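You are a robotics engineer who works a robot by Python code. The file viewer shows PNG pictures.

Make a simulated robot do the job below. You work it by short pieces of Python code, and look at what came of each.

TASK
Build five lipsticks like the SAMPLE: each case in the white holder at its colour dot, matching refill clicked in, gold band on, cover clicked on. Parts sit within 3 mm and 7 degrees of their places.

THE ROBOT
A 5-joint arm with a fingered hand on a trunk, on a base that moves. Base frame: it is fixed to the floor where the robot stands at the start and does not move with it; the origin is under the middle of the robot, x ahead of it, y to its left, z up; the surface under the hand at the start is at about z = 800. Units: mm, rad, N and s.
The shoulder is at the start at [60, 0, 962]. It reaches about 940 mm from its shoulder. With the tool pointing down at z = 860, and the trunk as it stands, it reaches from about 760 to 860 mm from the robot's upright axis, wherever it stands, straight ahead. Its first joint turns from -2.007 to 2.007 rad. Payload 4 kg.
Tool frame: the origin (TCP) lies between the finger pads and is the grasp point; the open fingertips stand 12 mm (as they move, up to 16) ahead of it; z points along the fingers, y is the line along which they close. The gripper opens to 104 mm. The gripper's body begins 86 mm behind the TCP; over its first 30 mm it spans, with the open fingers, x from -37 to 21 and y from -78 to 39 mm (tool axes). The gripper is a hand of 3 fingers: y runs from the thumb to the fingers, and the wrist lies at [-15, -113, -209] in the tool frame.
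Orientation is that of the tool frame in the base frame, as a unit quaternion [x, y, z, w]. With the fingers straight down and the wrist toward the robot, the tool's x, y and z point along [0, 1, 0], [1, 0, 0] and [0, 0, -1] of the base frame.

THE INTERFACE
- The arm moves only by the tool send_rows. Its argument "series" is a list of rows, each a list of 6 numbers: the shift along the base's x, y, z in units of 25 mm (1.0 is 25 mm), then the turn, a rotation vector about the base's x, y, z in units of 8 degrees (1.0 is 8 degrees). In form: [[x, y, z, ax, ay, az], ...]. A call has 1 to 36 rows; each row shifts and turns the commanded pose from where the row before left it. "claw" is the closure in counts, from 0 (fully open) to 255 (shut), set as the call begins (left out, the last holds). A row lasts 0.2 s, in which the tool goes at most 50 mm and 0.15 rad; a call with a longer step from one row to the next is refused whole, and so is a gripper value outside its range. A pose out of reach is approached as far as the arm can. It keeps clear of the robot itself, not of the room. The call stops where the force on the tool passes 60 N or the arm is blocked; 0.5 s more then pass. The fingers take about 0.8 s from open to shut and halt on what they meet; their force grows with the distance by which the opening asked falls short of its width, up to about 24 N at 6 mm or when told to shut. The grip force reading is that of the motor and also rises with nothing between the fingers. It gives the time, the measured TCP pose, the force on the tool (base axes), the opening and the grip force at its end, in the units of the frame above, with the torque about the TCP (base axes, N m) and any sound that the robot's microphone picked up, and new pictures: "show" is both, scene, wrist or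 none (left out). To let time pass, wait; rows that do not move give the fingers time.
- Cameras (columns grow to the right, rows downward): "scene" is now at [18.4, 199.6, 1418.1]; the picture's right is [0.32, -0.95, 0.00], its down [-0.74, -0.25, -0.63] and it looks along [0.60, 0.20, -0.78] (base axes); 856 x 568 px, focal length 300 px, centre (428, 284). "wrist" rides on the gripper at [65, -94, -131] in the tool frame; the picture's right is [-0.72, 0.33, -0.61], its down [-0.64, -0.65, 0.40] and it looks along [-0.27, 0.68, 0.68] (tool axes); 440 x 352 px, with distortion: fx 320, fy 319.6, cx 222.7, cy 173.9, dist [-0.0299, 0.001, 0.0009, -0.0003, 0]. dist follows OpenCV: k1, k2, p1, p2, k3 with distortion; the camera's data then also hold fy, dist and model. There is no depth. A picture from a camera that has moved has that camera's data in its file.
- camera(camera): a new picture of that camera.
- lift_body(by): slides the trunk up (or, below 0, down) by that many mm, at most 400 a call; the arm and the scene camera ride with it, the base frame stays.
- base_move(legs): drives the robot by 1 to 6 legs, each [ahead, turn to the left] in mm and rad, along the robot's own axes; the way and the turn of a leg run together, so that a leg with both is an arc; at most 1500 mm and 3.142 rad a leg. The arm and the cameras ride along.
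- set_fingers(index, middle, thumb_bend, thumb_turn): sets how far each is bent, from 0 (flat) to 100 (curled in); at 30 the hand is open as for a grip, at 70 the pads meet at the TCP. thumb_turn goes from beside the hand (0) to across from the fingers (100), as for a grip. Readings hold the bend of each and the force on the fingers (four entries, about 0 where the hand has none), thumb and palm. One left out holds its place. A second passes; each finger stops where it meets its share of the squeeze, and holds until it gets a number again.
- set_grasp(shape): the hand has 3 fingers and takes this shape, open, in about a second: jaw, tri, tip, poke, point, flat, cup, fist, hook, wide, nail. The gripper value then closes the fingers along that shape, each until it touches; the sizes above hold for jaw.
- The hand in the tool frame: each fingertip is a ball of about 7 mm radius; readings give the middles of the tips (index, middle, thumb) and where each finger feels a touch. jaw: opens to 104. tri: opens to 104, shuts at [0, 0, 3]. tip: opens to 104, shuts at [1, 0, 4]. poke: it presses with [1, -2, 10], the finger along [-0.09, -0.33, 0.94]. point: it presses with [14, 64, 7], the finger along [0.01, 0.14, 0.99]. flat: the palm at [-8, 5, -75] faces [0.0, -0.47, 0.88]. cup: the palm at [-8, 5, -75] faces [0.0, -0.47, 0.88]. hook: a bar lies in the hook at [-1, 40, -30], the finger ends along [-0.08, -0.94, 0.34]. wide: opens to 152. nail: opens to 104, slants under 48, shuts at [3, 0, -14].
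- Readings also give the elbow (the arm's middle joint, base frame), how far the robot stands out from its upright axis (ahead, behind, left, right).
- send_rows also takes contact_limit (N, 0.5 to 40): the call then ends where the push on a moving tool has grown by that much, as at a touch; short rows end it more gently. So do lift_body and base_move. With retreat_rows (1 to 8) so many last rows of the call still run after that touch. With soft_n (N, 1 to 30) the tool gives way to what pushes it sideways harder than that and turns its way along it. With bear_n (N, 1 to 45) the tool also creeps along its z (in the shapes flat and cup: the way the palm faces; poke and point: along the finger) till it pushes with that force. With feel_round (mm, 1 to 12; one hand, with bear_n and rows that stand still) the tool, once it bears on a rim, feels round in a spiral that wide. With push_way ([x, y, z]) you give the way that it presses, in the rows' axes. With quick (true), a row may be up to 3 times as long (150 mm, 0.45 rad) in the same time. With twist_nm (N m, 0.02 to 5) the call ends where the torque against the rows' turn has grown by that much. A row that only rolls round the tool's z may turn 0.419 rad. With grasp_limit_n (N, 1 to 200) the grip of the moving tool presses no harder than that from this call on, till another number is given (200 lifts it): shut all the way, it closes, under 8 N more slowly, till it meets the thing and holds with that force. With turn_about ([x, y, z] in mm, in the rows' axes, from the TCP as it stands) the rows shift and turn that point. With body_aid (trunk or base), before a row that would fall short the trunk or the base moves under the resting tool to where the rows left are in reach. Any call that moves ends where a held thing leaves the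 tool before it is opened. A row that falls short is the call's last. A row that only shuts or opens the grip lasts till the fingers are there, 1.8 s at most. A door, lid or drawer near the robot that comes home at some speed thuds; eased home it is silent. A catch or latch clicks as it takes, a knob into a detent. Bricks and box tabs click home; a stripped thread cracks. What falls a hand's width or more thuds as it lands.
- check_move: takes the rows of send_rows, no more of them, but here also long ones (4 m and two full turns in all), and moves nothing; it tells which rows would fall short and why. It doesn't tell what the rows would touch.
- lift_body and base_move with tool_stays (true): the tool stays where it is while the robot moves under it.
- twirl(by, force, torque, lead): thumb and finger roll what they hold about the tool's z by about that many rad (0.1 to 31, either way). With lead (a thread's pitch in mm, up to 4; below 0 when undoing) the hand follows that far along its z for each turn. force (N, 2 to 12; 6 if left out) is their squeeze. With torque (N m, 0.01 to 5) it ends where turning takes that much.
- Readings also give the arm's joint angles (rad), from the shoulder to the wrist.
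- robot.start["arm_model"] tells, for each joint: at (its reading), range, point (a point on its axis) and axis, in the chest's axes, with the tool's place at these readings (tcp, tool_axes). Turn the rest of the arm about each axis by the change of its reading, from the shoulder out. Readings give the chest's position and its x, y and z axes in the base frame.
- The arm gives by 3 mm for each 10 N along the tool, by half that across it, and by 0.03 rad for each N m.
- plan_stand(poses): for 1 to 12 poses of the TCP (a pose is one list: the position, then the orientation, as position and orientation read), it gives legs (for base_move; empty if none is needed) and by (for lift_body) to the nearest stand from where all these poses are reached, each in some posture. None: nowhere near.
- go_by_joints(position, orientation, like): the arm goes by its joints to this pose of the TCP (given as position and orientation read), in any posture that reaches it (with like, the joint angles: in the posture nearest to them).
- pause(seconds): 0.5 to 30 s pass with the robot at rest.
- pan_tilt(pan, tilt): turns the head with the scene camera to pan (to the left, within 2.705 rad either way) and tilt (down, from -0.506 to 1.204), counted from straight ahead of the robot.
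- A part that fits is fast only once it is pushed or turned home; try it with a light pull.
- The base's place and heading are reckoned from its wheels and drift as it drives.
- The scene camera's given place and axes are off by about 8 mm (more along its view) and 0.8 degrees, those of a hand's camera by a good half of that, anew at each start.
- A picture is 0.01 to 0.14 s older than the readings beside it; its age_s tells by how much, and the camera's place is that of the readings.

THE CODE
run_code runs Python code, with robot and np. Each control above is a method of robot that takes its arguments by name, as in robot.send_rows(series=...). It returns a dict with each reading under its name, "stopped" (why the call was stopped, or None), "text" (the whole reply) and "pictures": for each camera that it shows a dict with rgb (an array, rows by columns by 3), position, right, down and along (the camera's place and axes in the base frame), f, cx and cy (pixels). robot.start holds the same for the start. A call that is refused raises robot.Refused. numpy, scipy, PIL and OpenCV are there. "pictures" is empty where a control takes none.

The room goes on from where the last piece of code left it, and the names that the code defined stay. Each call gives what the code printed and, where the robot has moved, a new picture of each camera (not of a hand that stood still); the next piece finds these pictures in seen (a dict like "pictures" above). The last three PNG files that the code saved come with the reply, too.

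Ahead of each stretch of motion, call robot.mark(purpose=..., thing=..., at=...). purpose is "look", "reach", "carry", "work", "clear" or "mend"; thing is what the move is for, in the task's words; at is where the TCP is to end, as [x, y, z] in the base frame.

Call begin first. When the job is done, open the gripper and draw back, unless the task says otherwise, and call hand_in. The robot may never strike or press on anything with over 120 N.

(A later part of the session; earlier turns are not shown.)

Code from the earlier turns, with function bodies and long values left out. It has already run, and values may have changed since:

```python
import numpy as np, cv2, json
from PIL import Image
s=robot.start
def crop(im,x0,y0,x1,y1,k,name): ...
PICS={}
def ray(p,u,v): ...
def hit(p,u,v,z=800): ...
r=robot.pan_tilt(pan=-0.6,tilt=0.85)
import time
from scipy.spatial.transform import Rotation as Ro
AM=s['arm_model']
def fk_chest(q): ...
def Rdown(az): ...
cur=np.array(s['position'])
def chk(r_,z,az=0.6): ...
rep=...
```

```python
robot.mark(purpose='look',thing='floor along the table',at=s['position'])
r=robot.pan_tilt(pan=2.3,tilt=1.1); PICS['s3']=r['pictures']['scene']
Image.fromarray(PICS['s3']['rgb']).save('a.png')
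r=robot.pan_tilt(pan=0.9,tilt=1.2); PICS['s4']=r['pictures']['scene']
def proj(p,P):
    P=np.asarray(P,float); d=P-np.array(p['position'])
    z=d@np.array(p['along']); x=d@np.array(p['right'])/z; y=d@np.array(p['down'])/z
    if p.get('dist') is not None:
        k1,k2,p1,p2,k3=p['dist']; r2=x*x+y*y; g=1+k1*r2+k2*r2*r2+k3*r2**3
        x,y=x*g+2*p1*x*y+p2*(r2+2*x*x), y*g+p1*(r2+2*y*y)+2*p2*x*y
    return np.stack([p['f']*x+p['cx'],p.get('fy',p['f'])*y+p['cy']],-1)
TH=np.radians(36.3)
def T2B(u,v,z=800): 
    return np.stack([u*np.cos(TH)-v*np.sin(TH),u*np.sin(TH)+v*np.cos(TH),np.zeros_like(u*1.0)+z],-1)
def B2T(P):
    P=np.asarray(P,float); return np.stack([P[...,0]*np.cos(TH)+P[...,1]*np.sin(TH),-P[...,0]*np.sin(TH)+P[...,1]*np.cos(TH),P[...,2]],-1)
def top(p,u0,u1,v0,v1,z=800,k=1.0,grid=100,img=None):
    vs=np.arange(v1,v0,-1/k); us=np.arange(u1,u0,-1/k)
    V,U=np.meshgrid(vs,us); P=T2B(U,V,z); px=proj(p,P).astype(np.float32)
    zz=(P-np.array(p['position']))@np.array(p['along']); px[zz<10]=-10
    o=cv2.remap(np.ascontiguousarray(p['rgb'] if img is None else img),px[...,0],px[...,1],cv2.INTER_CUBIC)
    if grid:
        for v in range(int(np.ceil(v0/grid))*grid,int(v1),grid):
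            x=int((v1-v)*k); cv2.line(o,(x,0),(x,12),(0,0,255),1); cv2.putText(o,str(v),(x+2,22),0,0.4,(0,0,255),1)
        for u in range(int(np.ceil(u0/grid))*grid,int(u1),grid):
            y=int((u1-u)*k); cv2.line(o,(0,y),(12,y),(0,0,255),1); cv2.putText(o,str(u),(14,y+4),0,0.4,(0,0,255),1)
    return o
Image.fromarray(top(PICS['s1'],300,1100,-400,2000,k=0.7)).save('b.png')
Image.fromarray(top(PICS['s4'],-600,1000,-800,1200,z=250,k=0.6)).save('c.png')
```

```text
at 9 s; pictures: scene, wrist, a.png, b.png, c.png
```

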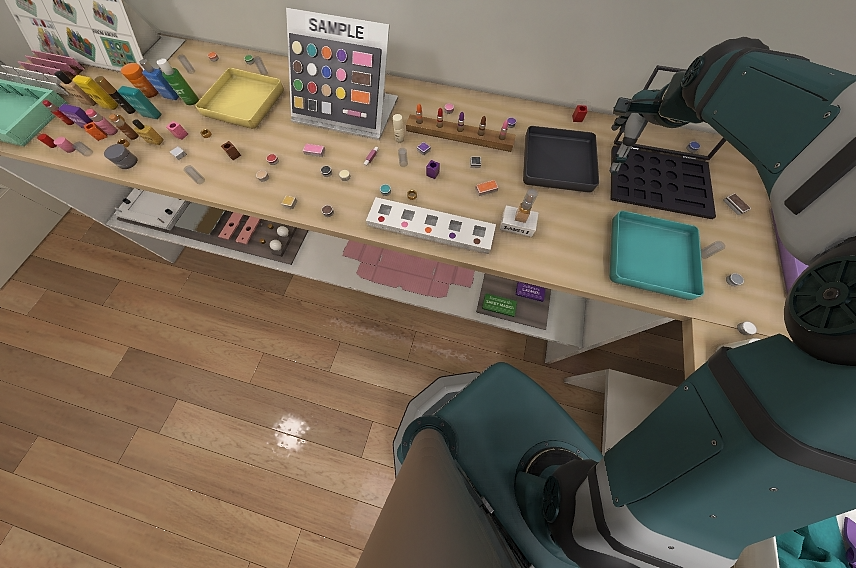

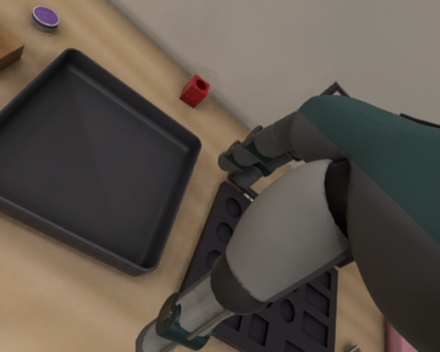

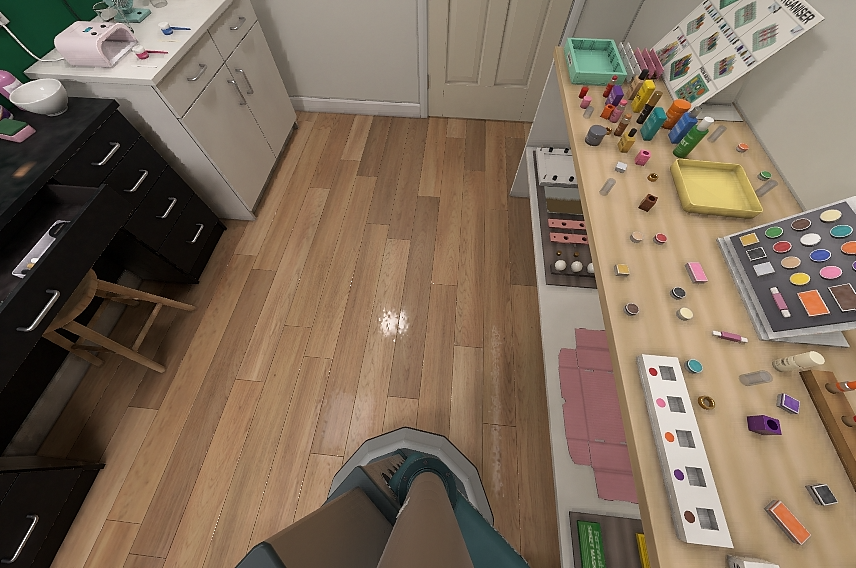

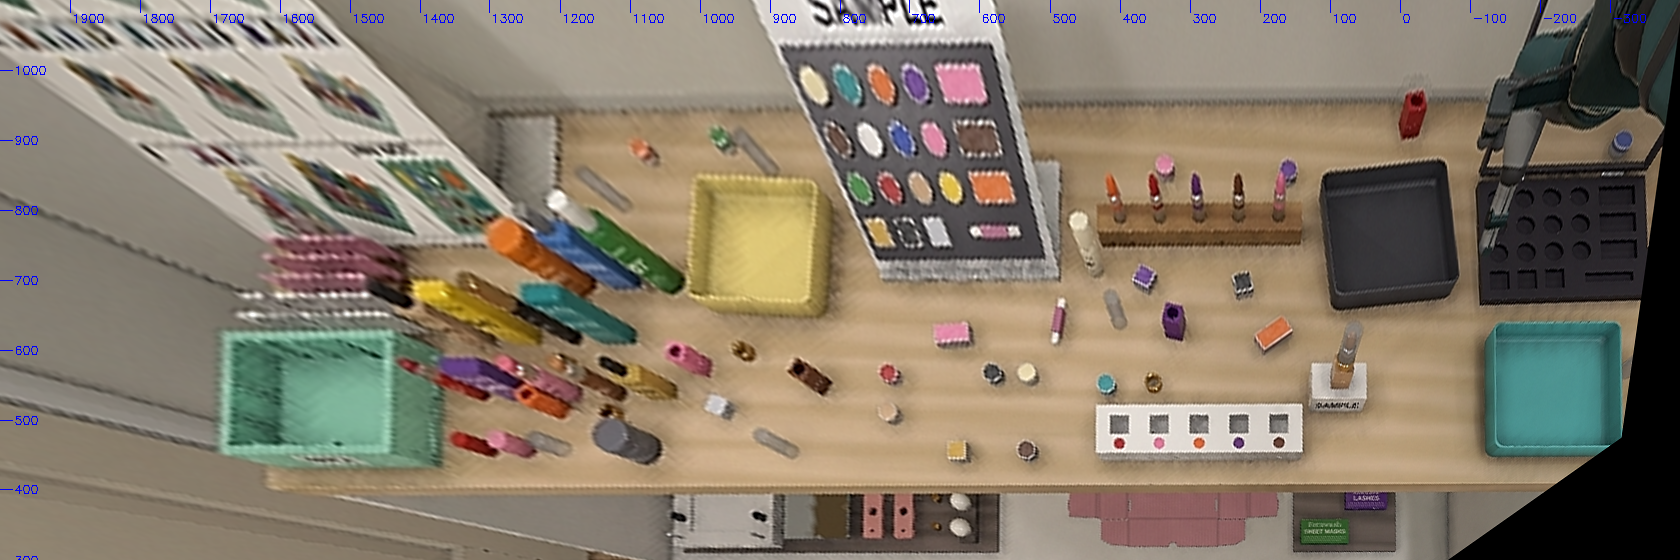

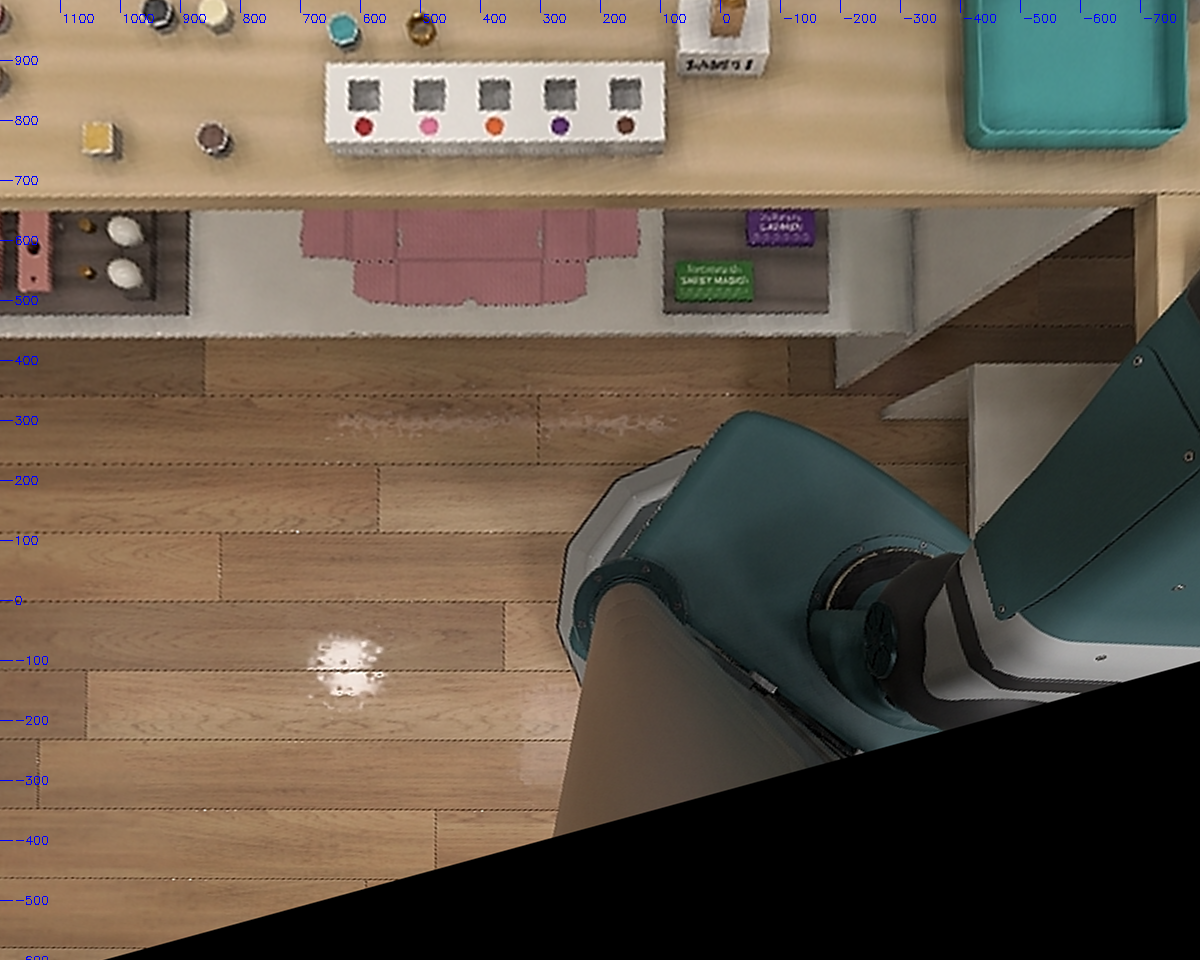

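```python
def avg(cam,n=6):
    ps=[robot.camera(camera=cam)['pictures'][cam] for i in range(n)]
    p=dict(ps[-1]); p['rgb']=np.mean([q['rgb'].astype(np.float32) for q in ps],0).round().astype(np.uint8)
    p['sd']=np.std([q['rgb'].astype(np.float32) for q in ps],0).mean()
    return p
t=time.time(); PICS['s4']=avg('scene',4); print(time.time()-t,PICS['s4']['sd'])
r=robot.camera(camera='scene'); print(r['text'])
crop(PICS['s4']['rgb'],0,20,300,220,5,'a.png')
crop(PICS['s4']['rgb'],600,100,856,380,4,'b.png')
crop(PICS['s3']['rgb'],540,20,810,240,6,'c.png')
```

```text
2.3358511924743652 0.6020527
taken
at 9 s; pictures: a.png, b.png, c.png
```

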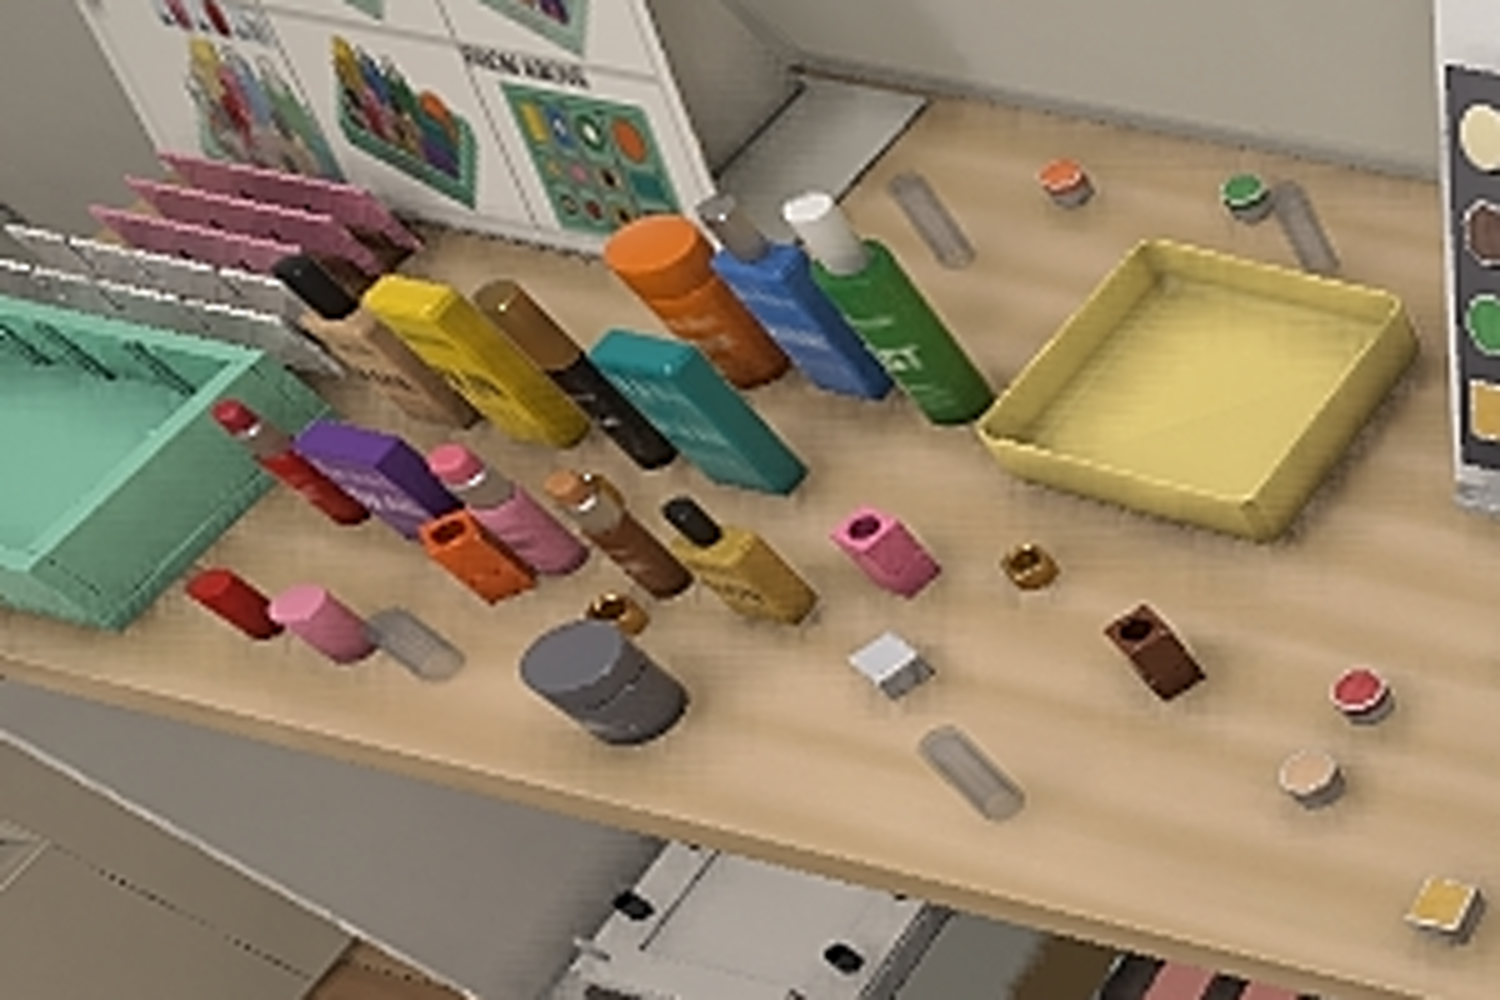

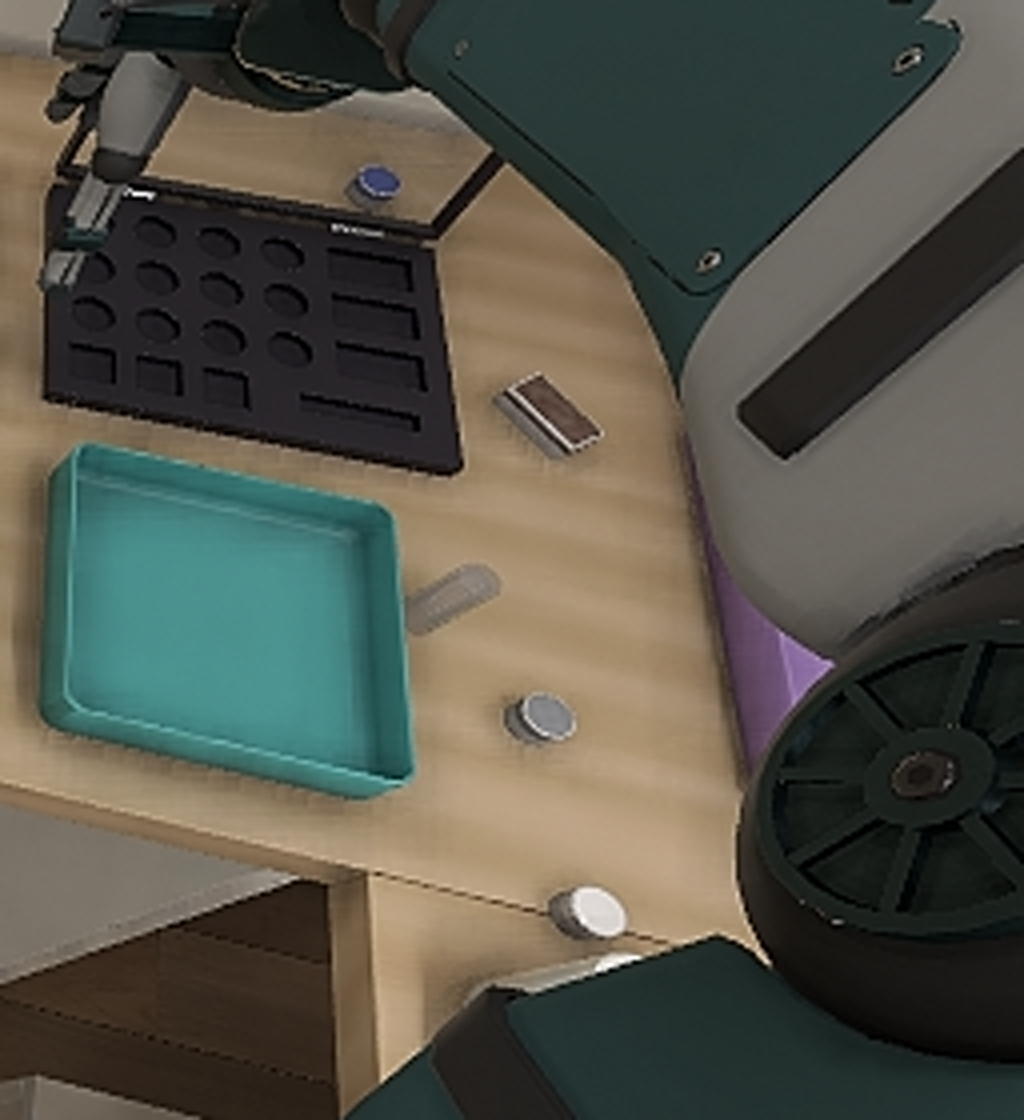

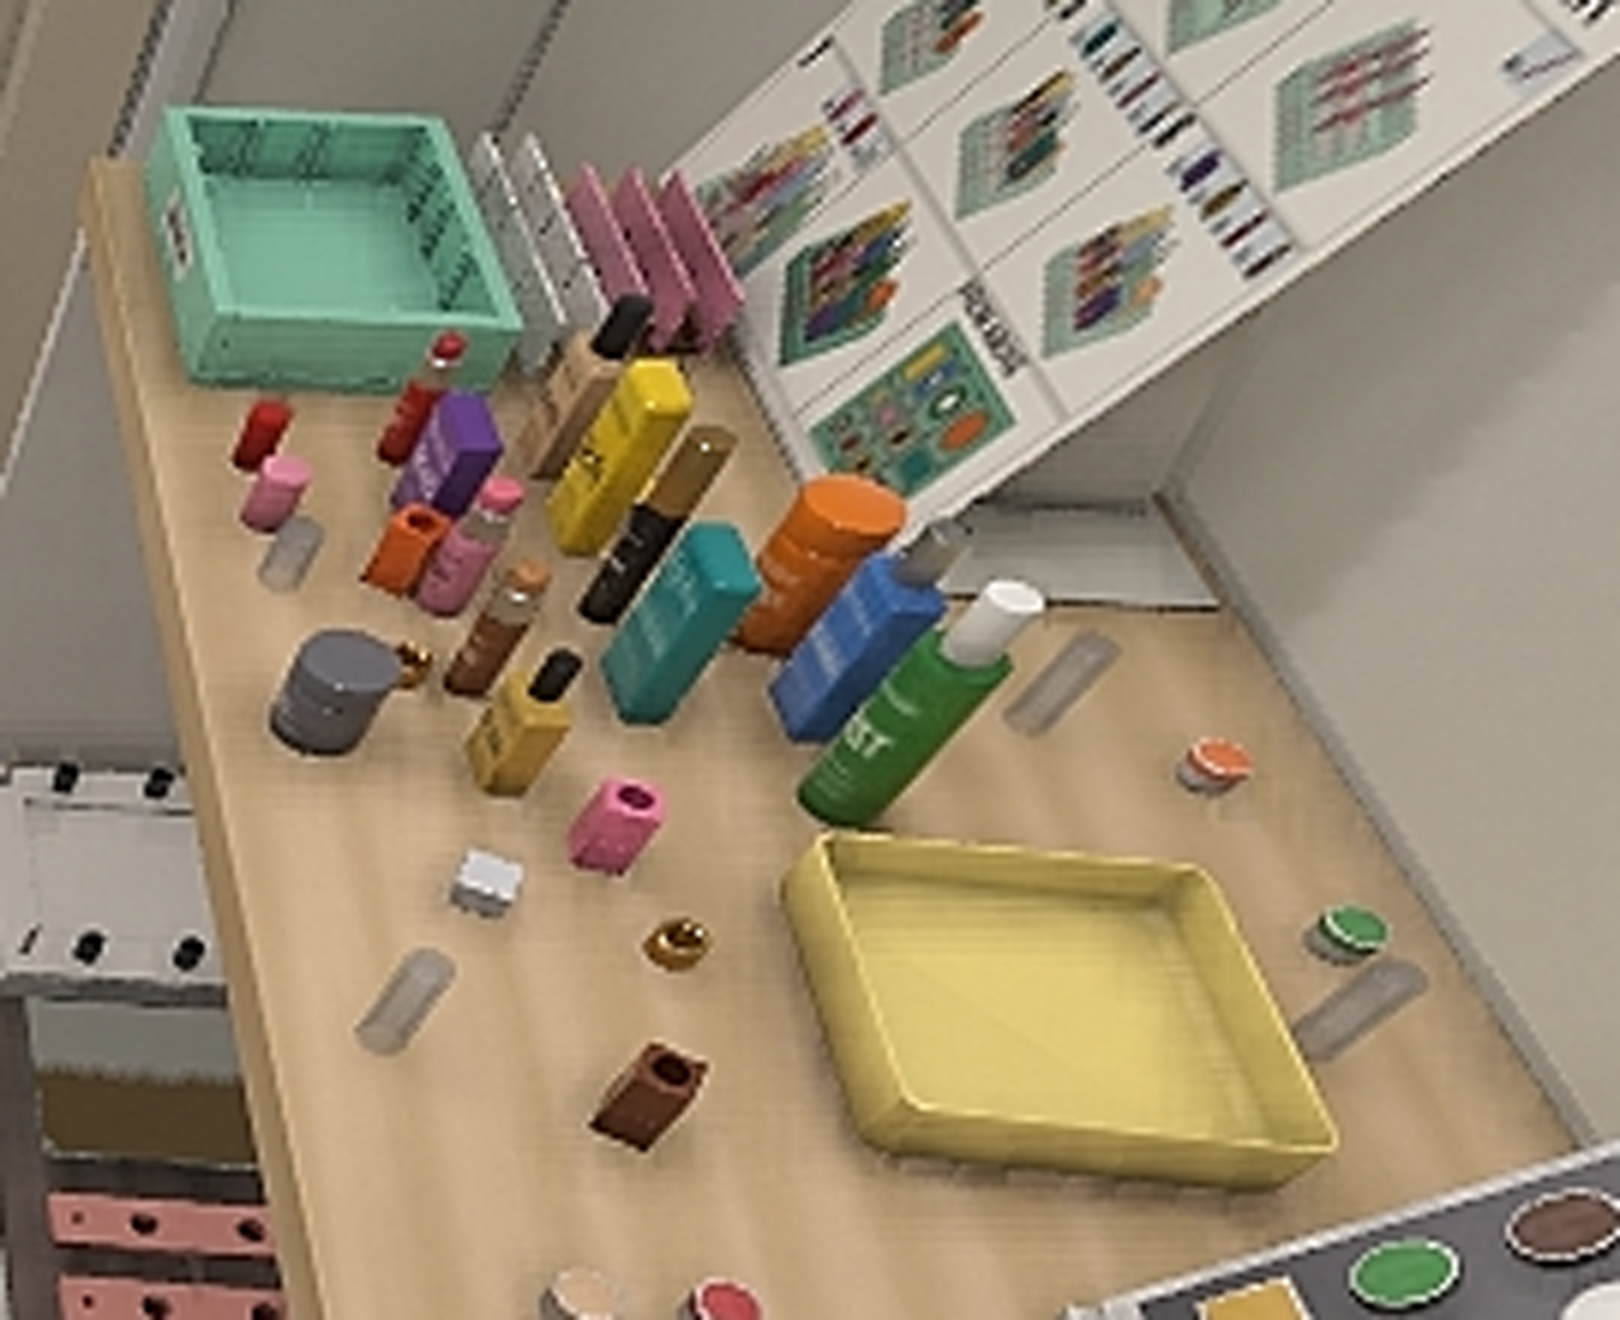

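```python
import os
print(os.cpu_count(), os.getcwd())
sift=cv2.SIFT_create(contrastThreshold=0.02)
def feats(p):
    if 'kp' not in p:
        g=cv2.cvtColor(np.ascontiguousarray(p['rgb']),cv2.COLOR_RGB2GRAY)
        g=cv2.resize(g,None,fx=2,fy=2,interpolation=cv2.INTER_CUBIC)
        kp,de=sift.detectAndCompute(g,None)
        p['kp']=(np.array([k.pt for k in kp])-0.25+0.5)/2-0.5; p['de']=de
    return p['kp'],p['de']
def rays(p,px):
    px=np.asarray(px,float).reshape(-1,2)
    if p.get('dist') is not None:
        K=np.array([[p['f'],0,p['cx']],[0,p.get('fy',p['f']),p['cy']],[0,0,1.]])
        xy=cv2.undistortPoints(px[:,None,:].copy(),K,np.array(p['dist'],float))[:,0]
    else: xy=(px-[p['cx'],p['cy']])/p['f']
    d=np.array(p['along'])+xy[:,:1]*np.array(p['right'])+xy[:,1:]*np.array(p['down'])
    return d/np.linalg.norm(d,axis=1,keepdims=True)
def match(a,b):
    ka,da=feats(a); kb,db=feats(b)
    m=cv2.BFMatcher().knnMatch(da,db,k=2)
    ii=np.array([(x.queryIdx,x.trainIdx) for x,y in m if x.distance<0.72*y.distance])
    return ka[ii[:,0]],kb[ii[:,1]]
def epi(a,b,pa,pb):
    ra=rays(a,pa); rb=rays(b,pb); t=np.array(b['position'])-np.array(a['position']); t=t/np.linalg.norm(t)
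    na=np.cross(t,ra); nb=np.cross(t,rb)
    e=(na*rb).sum(1)
    wa=a['f']/(ra@np.array(a['along']))**1.5; wb=b['f']/(rb@np.array(b['along']))**1.5
    return e/np.sqrt((nb**2).sum(1)/wa**2+(na**2).sum(1)/wb**2)
M={}
ks=['s0','s1','s2','s3','s4']
for i,a in enumerate(ks):
    for b in ks[i+1:]:
        pa,pb=match(PICS[a],PICS[b]); e=epi(PICS[a],PICS[b],pa,pb); ok=abs(e)<8
        M[a,b]=(pa[ok],pb[ok]); print(a,b,len(e),ok.sum(),np.median(e[ok]).round(2) if ok.any() else None,np.median(abs(e[ok]-np.median(e[ok]))).round(2))
```

```text
2 /workdir/runs/start0
s0 s1 271 202 0.2 0.46
s0 s2 189 54 0.59 1.08
s0 s3 131 58 -0.04 0.62
s0 s4 306 196 1.71 0.57
s1 s2 128 62 0.35 0.33
s1 s3 221 144 0.78 0.52
s1 s4 514 409 -0.54 0.22
s2 s3 78 13 -0.41 0.17
s2 s4 115 36 1.38 0.69
s3 s4 266 140 -0.7 0.51
at 9 s; pictures: none, as the robot has not moved
```

```python
from scipy.optimize import least_squares
CAL={'scene':np.zeros(6),'wrist':np.zeros(6)}
def corr(p,c=None,st=None):
    kind='wrist' if p.get('dist') is not None else 'scene'
    if c is None: c=CAL[kind]
    R=np.stack([p['right'],p['down'],p['along']],1); U_,_,Vt=np.linalg.svd(R); R=U_@Vt
    t=np.array(p['position'])+R@c[:3]; R=R@Ro.from_rotvec(np.radians(c[3:6])).as_matrix()
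    if st is not None:
        c0=np.array([*st[3:5],0]); Mz=Ro.from_rotvec([0,0,np.radians(st[2])]).as_matrix()
        t=Mz@(t-c0)+c0+[st[0],st[1],0]; R=Mz@R
    q={k:v for k,v in p.items()}; q['position']=t; q['right'],q['down'],q['along']=R.T
    return q
def res(c):
    P={k:corr(PICS[k],c) for k in ks}
    return np.concatenate([epi(P[a],P[b],*M[a,b]) for a,b in M]+[c[:3]/8*0.4,c[3:]/0.8*0.4])
o=least_squares(res,np.zeros(6),loss='cauchy',f_scale=0.4,x_scale=[5,5,5,.5,.5,.5])
print(o.x.round(2),np.median(abs(o.fun)),np.median(abs(res(np.zeros(6)))), np.sqrt(np.diag(np.linalg.inv(o.jac.T@o.jac)))*0.4)
def tile(items,k=12,w=24,name='a.png',cols=4,draw=None):
    T=[]
    for it in items:
        p,(u,v)=it[:2]; u=int(round(u)); v=int(round(v))
        im=cv2.copyMakeBorder(np.ascontiguousarray(p['rgb']),w+200,w+200,w+200,w+200,cv2.BORDER_CONSTANT)
        u=int(np.clip(u,-190,p['rgb'].shape[1]+190)); v=int(np.clip(v,-190,p['rgb'].shape[0]+190))
        c=cv2.resize(im[v+200:v+200+2*w,u+200:u+200+2*w],None,fx=k,fy=k,interpolation=cv2.INTER_CUBIC)
        if len(it)>2:
            for pl in it[2]:
                px=(np.asarray(pl)-[u-w,v-w]+0.5)*k-0.5
                cv2.polylines(c,[np.round(px*16).astype(np.int32)],False,(0,255,0),1,cv2.LINE_AA,4)
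        cv2.putText(c,f'{u-w},{v-w}',(2,12),0,0.45,(0,0,255),1)
        T.append(c)
    while len(T)%cols: T.append(np.zeros_like(T[0]))
    Image.fromarray(np.vstack([np.hstack(T[i:i+cols]) for i in range(0,len(T),cols)])).save(name)
C0=dict(red=(905,-12),purple=(632,323),brown=(550,830),pink=(578,998),orange=(517,1200))
it=[]
for n in ['red','purple']:
    for k in ['s0','s1','s4','s3' if n=='purple' else 'w0']:
        it.append((PICS[k],proj(PICS[k],T2B(*np.array(C0[n],float),818))))
tile(it,k=10,w=20)
it=[]
for n in ['brown','pink','orange']:
    for k in ['s1','s3','s4']:
        it.append((PICS[k],proj(PICS[k],T2B(*np.array(C0[n],float),818))))
tile(it,k=12,w=16,name='b.png',cols=3)
```

```text
[-0.42 -1.76 -0.58  0.89 -0.25 -0.33] 0.22544061175413788 0.7311045880170786 [0.11587651 2.12058404 7.81323994 0.01943413 0.01554529 0.01930335]
at 9 s; pictures: a.png, b.png
```

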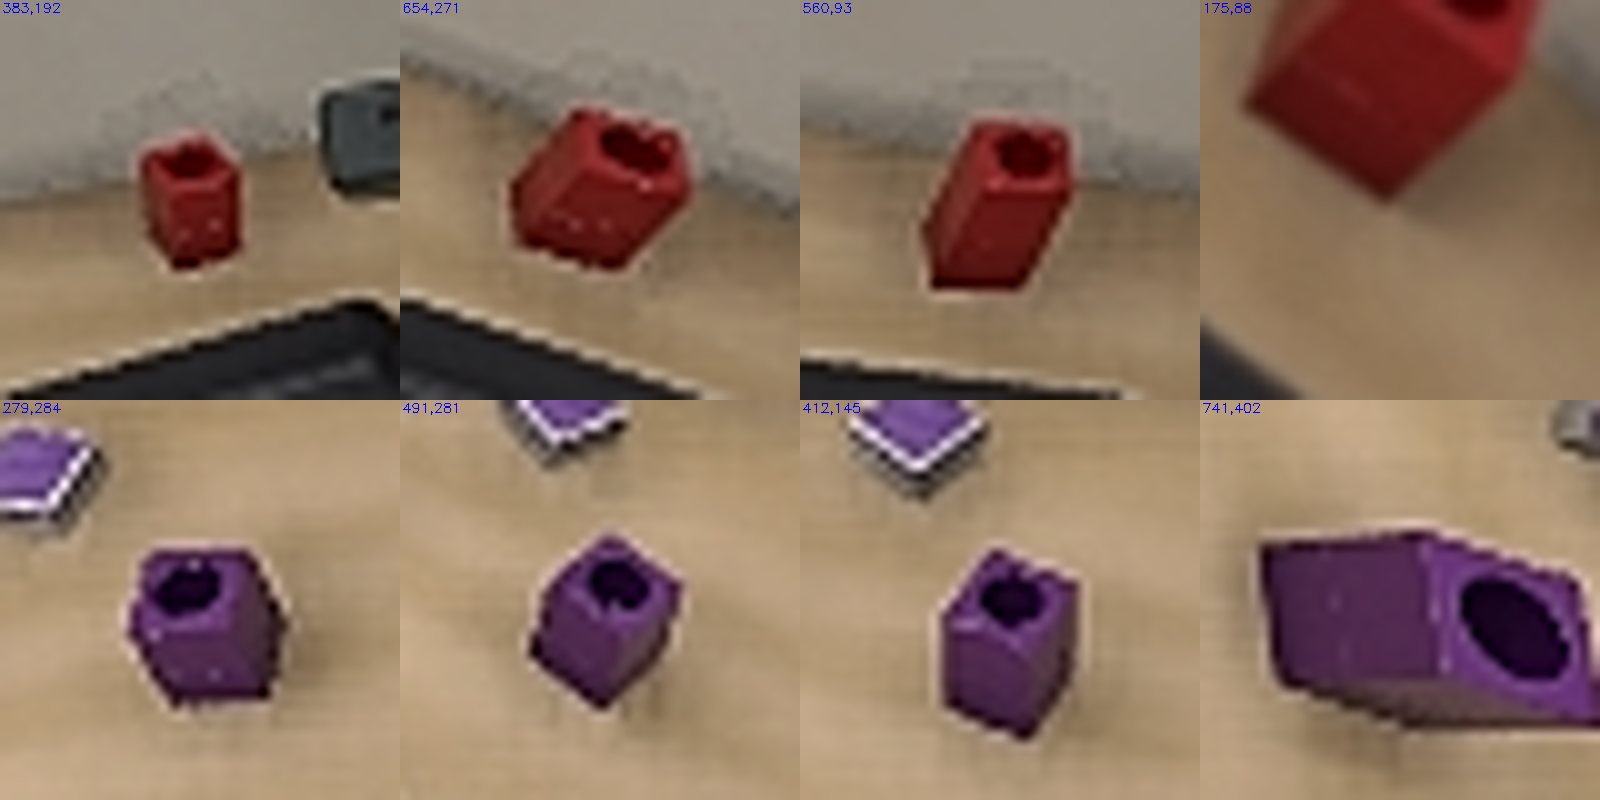

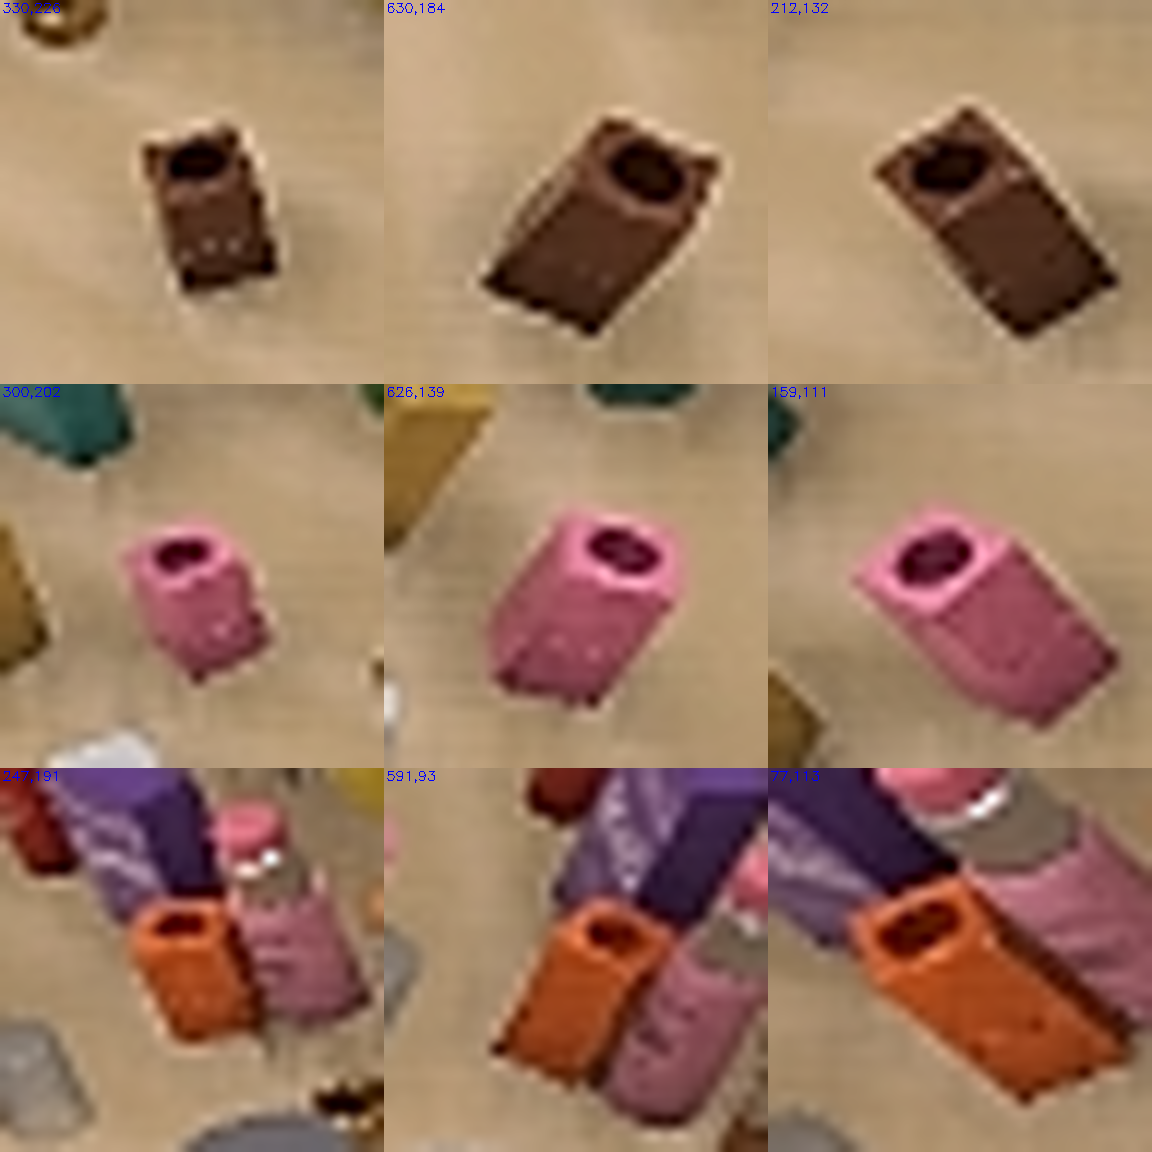

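```python
from scipy.special import erf
from scipy.spatial import ConvexHull
CAL['scene']=o.x.copy(); CAL['scene'][:3]=0
def sdist(poly,X):
    # signed distance-ish (positive inside) of convex polygon
    poly=np.asarray(poly); e=np.roll(poly,-1,0)-poly
    area=(poly[:,0]*np.roll(poly,-1,0)[:,1]-poly[:,1]*np.roll(poly,-1,0)[:,0]).sum()
    n=np.stack([-e[:,1],e[:,0]],1)*np.sign(area); n/=np.linalg.norm(n,axis=1,keepdims=True)+1e-12
    return X@n.T-(poly*n).sum(1)
def alpha(poly,X,sg):
    d=sdist(poly,X)
    if len(poly)<=6: return np.prod(0.5*(1+erf(d/sg/1.414)),1)
    return 0.5*(1+erf(d.min(1)/sg/1.414))
def circ(c,r,n=28,R=None):
    t=np.linspace(0,2*np.pi,n,endpoint=False); L=np.stack([r*np.cos(t),r*np.sin(t),0*t],1)
    return np.asarray(c)+(L if R is None else L@R.T)
def hull(px): return px[ConvexHull(px).vertices]
def Rz(a): return Ro.from_rotvec([0,0,a]).as_matrix()
def case_layers(p,c,R,w,h,rh):
    # c bottom centre (world), R rotation
    sq=np.array([[1,1,0],[-1,1,0],[-1,-1,0],[1,-1,0]])*w/2
    B=c+sq@R.T; Tp=B+R[:,2]*h; L=[]
    L.append(hull(proj(p,np.vstack([B,Tp]))))
    out=[('sil',L[0])]
    for i in range(4):
        j=(i+1)%4; mid=(B[i]+B[j])/2; n=mid-c
        if n@(p['position']-mid)>0: out.append((f'f{i}',proj(p,[B[i],B[j],Tp[j],Tp[i]])))
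    out.append(('top',proj(p,Tp)))
    out.append(('hole',proj(p,circ(c+R[:,2]*h,rh,R=R))))
    return out
def synth(p,layers,X,Y,sg,wt=None,nbg=3,ret=False):
    cols=[]; 
    x=(X-X.mean(0))/(X.std(0)+1e-9)
    bg=np.stack([np.ones(len(X)),x[:,0],x[:,1],x[:,0]**2,x[:,0]*x[:,1],x[:,1]**2][:nbg],1)
    names=[n for n,_ in layers]
    A=bg
    if names[0]=='sil':
        s_=alpha(layers[0][1],X,sg)
        fs=[alpha(pl,X,sg)+1e-9 for n,pl in layers[1:] if n[0]=='f' or n=='top']
        F=np.stack(fs,1); F=F/F.sum(1,keepdims=True)*s_[:,None]
        A=np.hstack([bg*(1-s_[:,None]),F]); rest=[(n,pl) for n,pl in layers[1:] if not(n[0]=='f' or n=='top')]
    else: rest=layers
    for n,pl in rest:
        a=alpha(pl,X,sg)[:,None]; A=np.hstack([A*(1-a),a])
    w=np.ones(len(X)) if wt is None else wt
    Aw=A*w[:,None]; co=np.linalg.solve(Aw.T@A+1e-4*np.eye(A.shape[1]),Aw.T@Y)
    return (A@co-Y)
def region(p,layers,pad=3,excl=None):
    allp=np.vstack([pl for _,pl in layers]); H,W=p['rgb'].shape[:2]
    x0,y0=np.maximum(np.floor(allp.min(0)-pad-1),0).astype(int); x1,y1=np.minimum(np.ceil(allp.max(0)+pad+1),[W-1,H-1]).astype(int)
    xx,yy=np.meshgrid(np.arange(x0,x1+1),np.arange(y0,y1+1)); X=np.stack([xx.ravel(),yy.ravel()],1)
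    ok=sdist(hull(allp),X.astype(float)).min(1)>-pad
    if excl is not None: ok&=~excl[X[:,1],X[:,0]]
    X=X[ok]; return X.astype(float),p['rgb'][X[:,1],X[:,0]].astype(float)
def fitmodel(ps,lay,x0,scale,pad=3,iters=2,sg=None,excl=None,prior=None,nbg=3,fs=12):
    x=np.array(x0,float)
    for it in range(iters):
        regs=[region(p,lay(p,x),pad,None if excl is None else excl[i]) for i,p in enumerate(ps)]
        wts=[None]*len(ps)
        def one(i,x): 
            p=ps[i]; return synth(p,lay(p,x),*regs[i],(sg or (0.9 if p.get('dist') is not None else 0.5)),wts[i],nbg)
        if it>0:
            for i in range(len(ps)):
                e=one(i,x); wts[i]=1/(1+(e**2).mean(1)/(2*fs)**2)
        def f(d):
            xx=x+d*scale
            r=[one(i,xx).ravel() for i in range(len(ps))]
            if prior is not None: r.append(prior(xx))
            return np.concatenate(r)
        def jac(d):
            return np.stack([(f(d+0.05*e)-f(d-0.05*e))/0.1 for e in np.eye(len(x))],1)
        o=least_squares(f,np.zeros(len(x)),jac=jac,loss='soft_l1',f_scale=fs,max_nfev=15,xtol=1e-3,ftol=1e-4)
        x=x+o.x*scale
    return x,np.sqrt(np.mean(o.fun**2))
def closed(L): return [np.vstack([pl,pl[:1]]) for _,pl in L]
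def laycase(p,x): return case_layers(p,T2B(x[0],x[1],ZT),Rz(TH+np.radians(x[2])),x[3],x[4],x[5])
ZT=800.
CF={}; it=[]
for n,kk in dict(red=['s0','s1','s4'],purple=['s0','s1','s4','s3'],brown=['s0','s1','s3','s4'],pink=['s1','s3','s4'],orange=['s1','s3','s4']).items():
    ps=[corr(PICS[k]) for k in kk]
    # start from nominal ray
    p0=PICS[kk[0]]; c=B2T(hit(ps[0],*proj(p0,T2B(*np.array(C0[n],float),818)),818))
    best=None
    for y0 in [-30,0,30]:
        x,e=fitmodel(ps,laycase,[c[0],c[1],y0,24,38,7],np.array([1,1,3,1,1,.5]),iters=3,pad=2.5)
        if best is None or e<best[1]: best=(x,e)
    CF[n]=best[0]; print(n,best[0].round(1),round(best[1],1))
    for p in ps[-2:]:
        L=laycase(p,best[0]); it.append((p,L[0][1].mean(0),closed(L)))
tile(it,k=10,w=16,cols=5)
```

```text
red [935.2  -4.8  14.8  26.2  28.9   8.1] 20.6
purple [640.6 325.5  -6.7  24.9  48.    6. ] 28.6
brown [560.7 840.4 -23.9  24.3  30.7   8.2] 31.4
pink [ 584.2 1014.9   46.2   24.1   41.4    2.3] 26.7
orange [ 523.1 1221.4   56.5   24.8   45.7   12.6] 30.2
at 9 s; pictures: a.png
```

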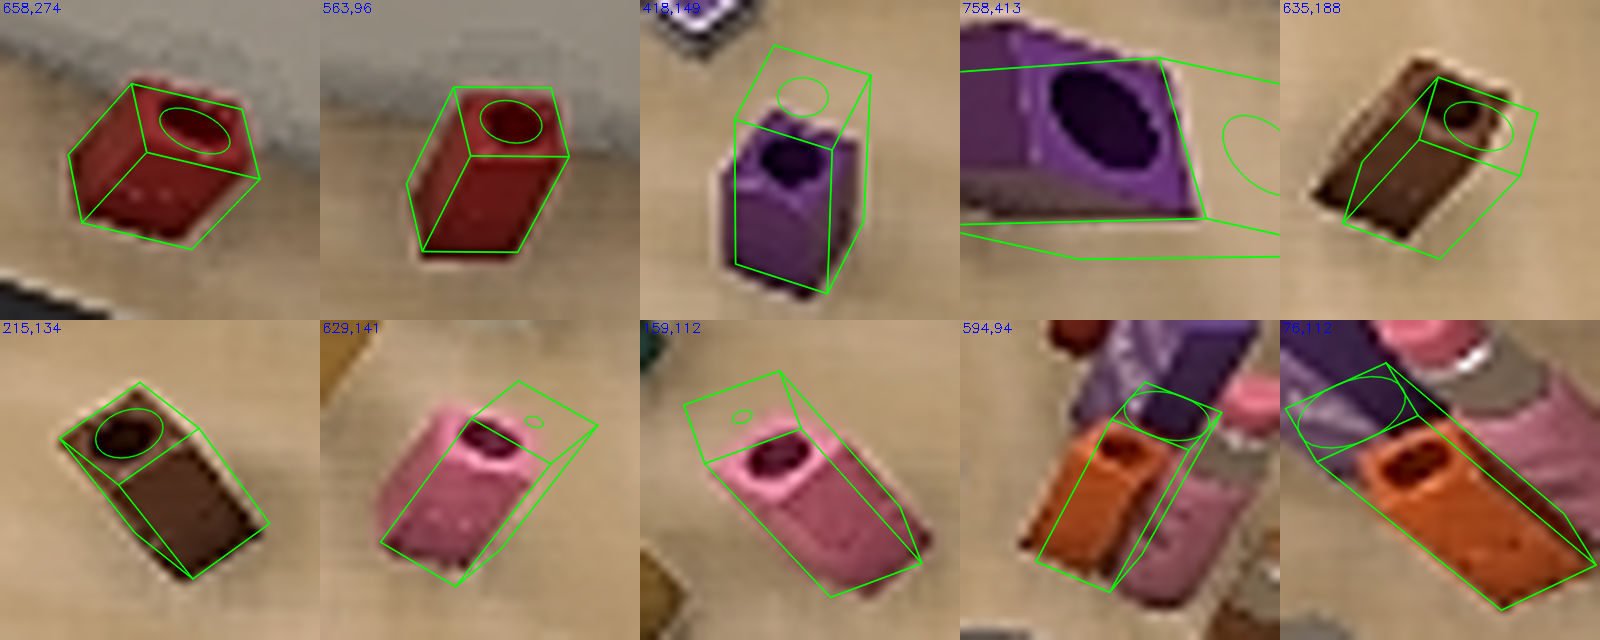

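```python
def tri2(a,b,pa,pb):
    ra=rays(a,pa); rb=rays(b,pb); oa=np.array(a['position']); ob=np.array(b['position'])
    w=ob-oa; c=(ra*rb).sum(1); d=ra@w; e=rb@w
    t=(d-c*e)/(1-c*c); return oa+ra*t[:,None]
for cal in [np.zeros(6),CAL['scene']]:
    print(cal.round(2))
    for a,b in M:
        A,B=corr(PICS[a],cal),corr(PICS[b],cal)
        P=B2T(tri2(A,B,*M[a,b])); H=B2T(np.array([hit(A,*q,815) for q in M[a,b][0]]))
        ok=(H[:,0]>430)&(H[:,0]<700)&(H[:,1]>100)&(H[:,1]<800)
        if ok.sum()>3: print(a,b,ok.sum(),np.percentile(P[ok,2],[20,50,80]).round(0))
```

```text
[0. 0. 0. 0. 0. 0.]
s0 s1 63 [815. 832. 848.]
s0 s2 8 [838. 851. 868.]
s0 s3 27 [835. 848. 853.]
s0 s4 49 [809. 830. 839.]
s1 s2 8 [624. 830. 840.]
s1 s3 24 [842. 853. 864.]
s1 s4 78 [751. 767. 786.]
s2 s3 7 [839. 848. 855.]
s2 s4 5 [ 737.  861. 1257.]
s3 s4 16 [850. 867. 872.]
[ 0.    0.    0.    0.89 -0.25 -0.33]
s0 s1 63 [747. 765. 784.]
s0 s2 8 [752. 770. 797.]
s0 s3 27 [758. 771. 778.]
s0 s4 48 [745. 765. 784.]
s1 s2 8 [477. 759. 774.]
s1 s3 24 [755. 767. 778.]
s1 s4 80 [741. 756. 774.]
s2 s3 7 [763. 773. 783.]
s2 s4 5 [ 631.  785. 1223.]
s3 s4 16 [756. 776. 783.]
at 9 s; pictures: none, as the robot has not moved
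```

```python
SEL={}
for a,b in M:
    H=B2T(np.array([hit(PICS[a],*q,815) for q in M[a,b][0]]))
    SEL[a,b]=(H[:,0]>430)&(H[:,0]<700)&(H[:,1]>100)&(H[:,1]<1000)
def res(c):
    P={k:corr(PICS[k],c) for k in ks}; r=[]
    for a,b in M:
        r.append(epi(P[a],P[b],*M[a,b]))
        if SEL[a,b].sum()>3:
            z=tri2(P[a],P[b],M[a,b][0][SEL[a,b]],M[a,b][1][SEL[a,b]])[:,2]; r.append((z-815)/20*0.4)
    return np.concatenate(r+[c[:3]/6*0.4,c[3:]/0.6*0.4])
o=least_squares(res,np.zeros(6),loss='soft_l1',f_scale=0.4,x_scale=[5,5,5,.5,.5,.5])
print(o.x.round(2),np.median(abs(o.fun)), np.sqrt(np.diag(np.linalg.inv(o.jac.T@o.jac)))*0.4)
CAL['scene']=o.x.copy()
for a,b in M:
    A,B=corr(PICS[a]),corr(PICS[b]); e=epi(A,B,*M[a,b])
    if SEL[a,b].sum()>3: print(a,b,np.median(e).round(2),np.percentile(tri2(A,B,*M[a,b])[SEL[a,b],2],[20,50,80]).round(0))
it=[]
for n,kk in dict(red=['s0','s1','s4'],purple=['s0','s1','s4','s3'],brown=['s0','s1','s3','s4'],pink=['s1','s3','s4'],orange=['s1','s3','s4']).items():
  for k in kk:
    ps=[corr(PICS[k])]
    p0=PICS[kk[0]]; c=B2T(hit(corr(p0),*proj(p0,T2B(*np.array(C0[n],float),818)),818))
    best=None
    for y0 in [-30,0,30]:
        x,e=fitmodel(ps,laycase,[c[0],c[1],y0,23,32,7],np.array([1,1,3,1,1,.5]),iters=3,pad=2.5,prior=lambda x:(x[3:]-[23,32,7])*[20,10,40])
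        if best is None or e<best[1]: best=(x,e)
    print(n,k,best[0].round(1),round(best[1],1))
    L=laycase(ps[0],best[0]); it.append((ps[0],L[0][1].mean(0),closed(L)))
tile(it,k=9,w=14,cols=6)
```

```text
[-0.24  2.04 -8.56  0.94 -0.26 -0.33] 0.24657452822452766 [0.08302678 0.34009348 0.28465353 0.01906953 0.01232915 0.01527673]
s0 s1 0.03 [804. 820. 839.]
s0 s2 0.1 [807. 824. 849.]
s0 s3 0.09 [814. 826. 833.]
s0 s4 0.03 [803. 823. 839.]
s1 s2 0.06 [552. 815. 828.]
s1 s3 0.01 [809. 821. 832.]
s1 s4 0.01 [800. 817. 834.]
s2 s3 -0.16 [818. 828. 838.]
s2 s4 0.03 [ 694.  838. 1237.]
s3 s4 0.08 [807. 824. 836.]
red s0 [937.5  -7.8 -75.   24.4  31.5   8.9] 16.0
red s1 [937.1  -8.6 -76.7  24.9  31.6   8.2] 15.1
red s4 [937.4  -8.5  13.   24.8  31.3   8.4] 14.4
purple s0 [639.3 328.2 -12.6  24.5  31.8   7.9] 18.4
purple s1 [639.5 328.   76.9  24.9  31.5   8. ] 17.6
purple s4 [639.4 328.2  77.3  25.1  31.4   7.8] 16.0
purple s3 [640.2 327.1  77.3  24.9  31.5   8.2] 16.2
brown s0 [559.8 848.1 -29.4  25.5  31.1   8.1] 16.5
brown s1 [560.5 848.3 -32.2  24.9  31.8   8. ] 18.5
brown s3 [560.5 848.3 -29.1  24.8  31.6   7.9] 17.7
brown s4 [560.  849.1 -31.7  26.3  30.5   7.7] 17.2
pink s1 [ 585.  1023.7   -8.2   24.4   32.2    8. ] 14.9
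pink s3 [ 585.4 1023.4  -11.2   24.9   32.2    8.1] 15.3
pink s4 [ 584.7 1022.8  -11.4   24.7   32.     8.1] 14.2
orange s1 [ 524.2 1233.3  -36.5   23.6   32.1    7.7] 25.5
orange s3 [ 524.8 1233.6  -39.8   24.    31.7    8.1] 22.5
orange s4 [ 523.3 1231.8  -36.4   24.    32.     8.4] 23.2
at 9 s; pictures: a.png
```

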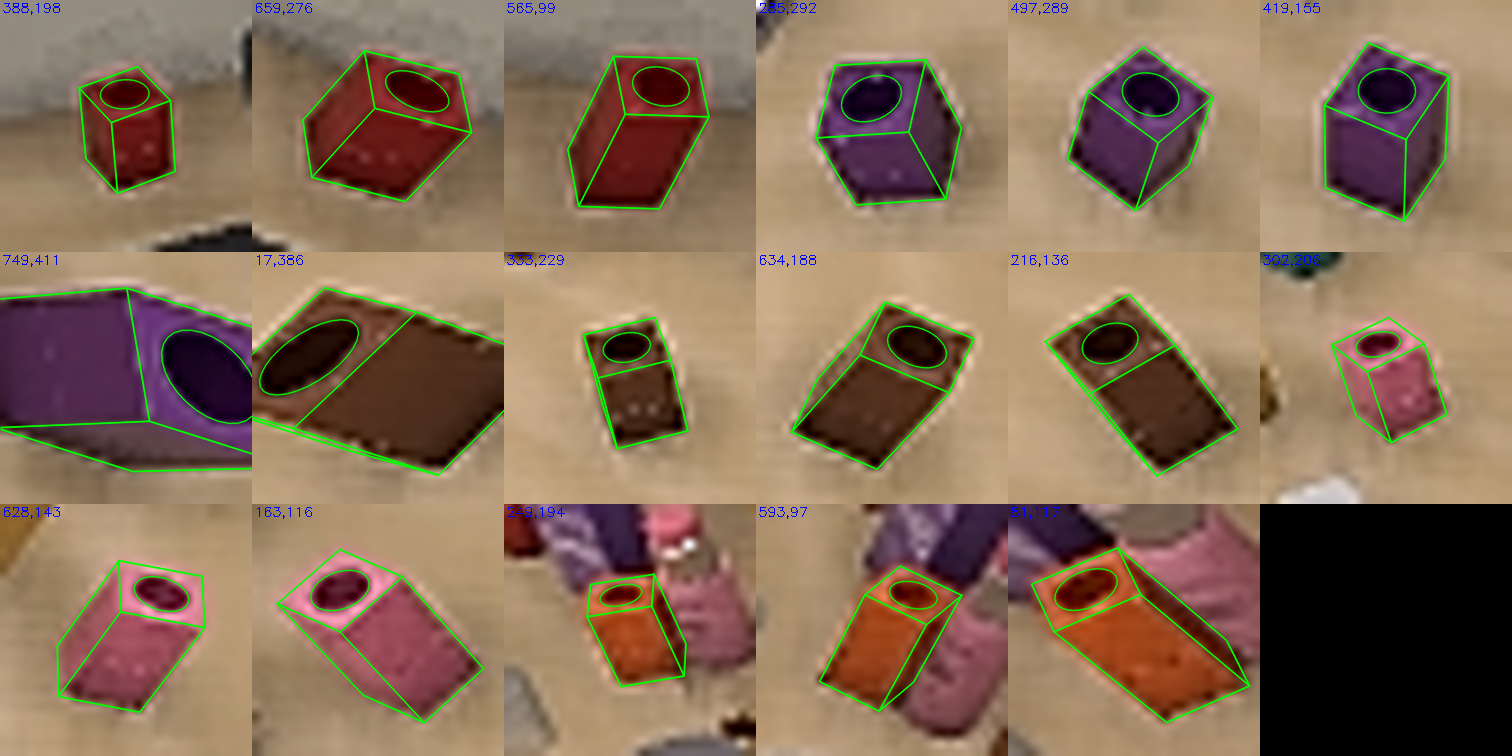

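```python
def rect(c,a,b,R): return np.asarray(c)+np.array([[a,b,0],[-a,b,0],[-a,-b,0],[a,-b,0]])/2@R.T
o4=top(corr(PICS['s4']),400,1000,0,560,z=820,k=2.4,grid=20)
Image.fromarray(o4).save('a.png')
o3=top(corr(PICS['s3']),400,1020,780,1420,z=800,k=2.2,grid=20)
Image.fromarray(o3).save('b.png')
o3=top(corr(PICS['s4']),380,1020,-520,160,z=800,k=2.0,grid=20)
Image.fromarray(o3).save('c.png')
```

```text
at 9 s; pictures: a.png, b.png, c.png
```

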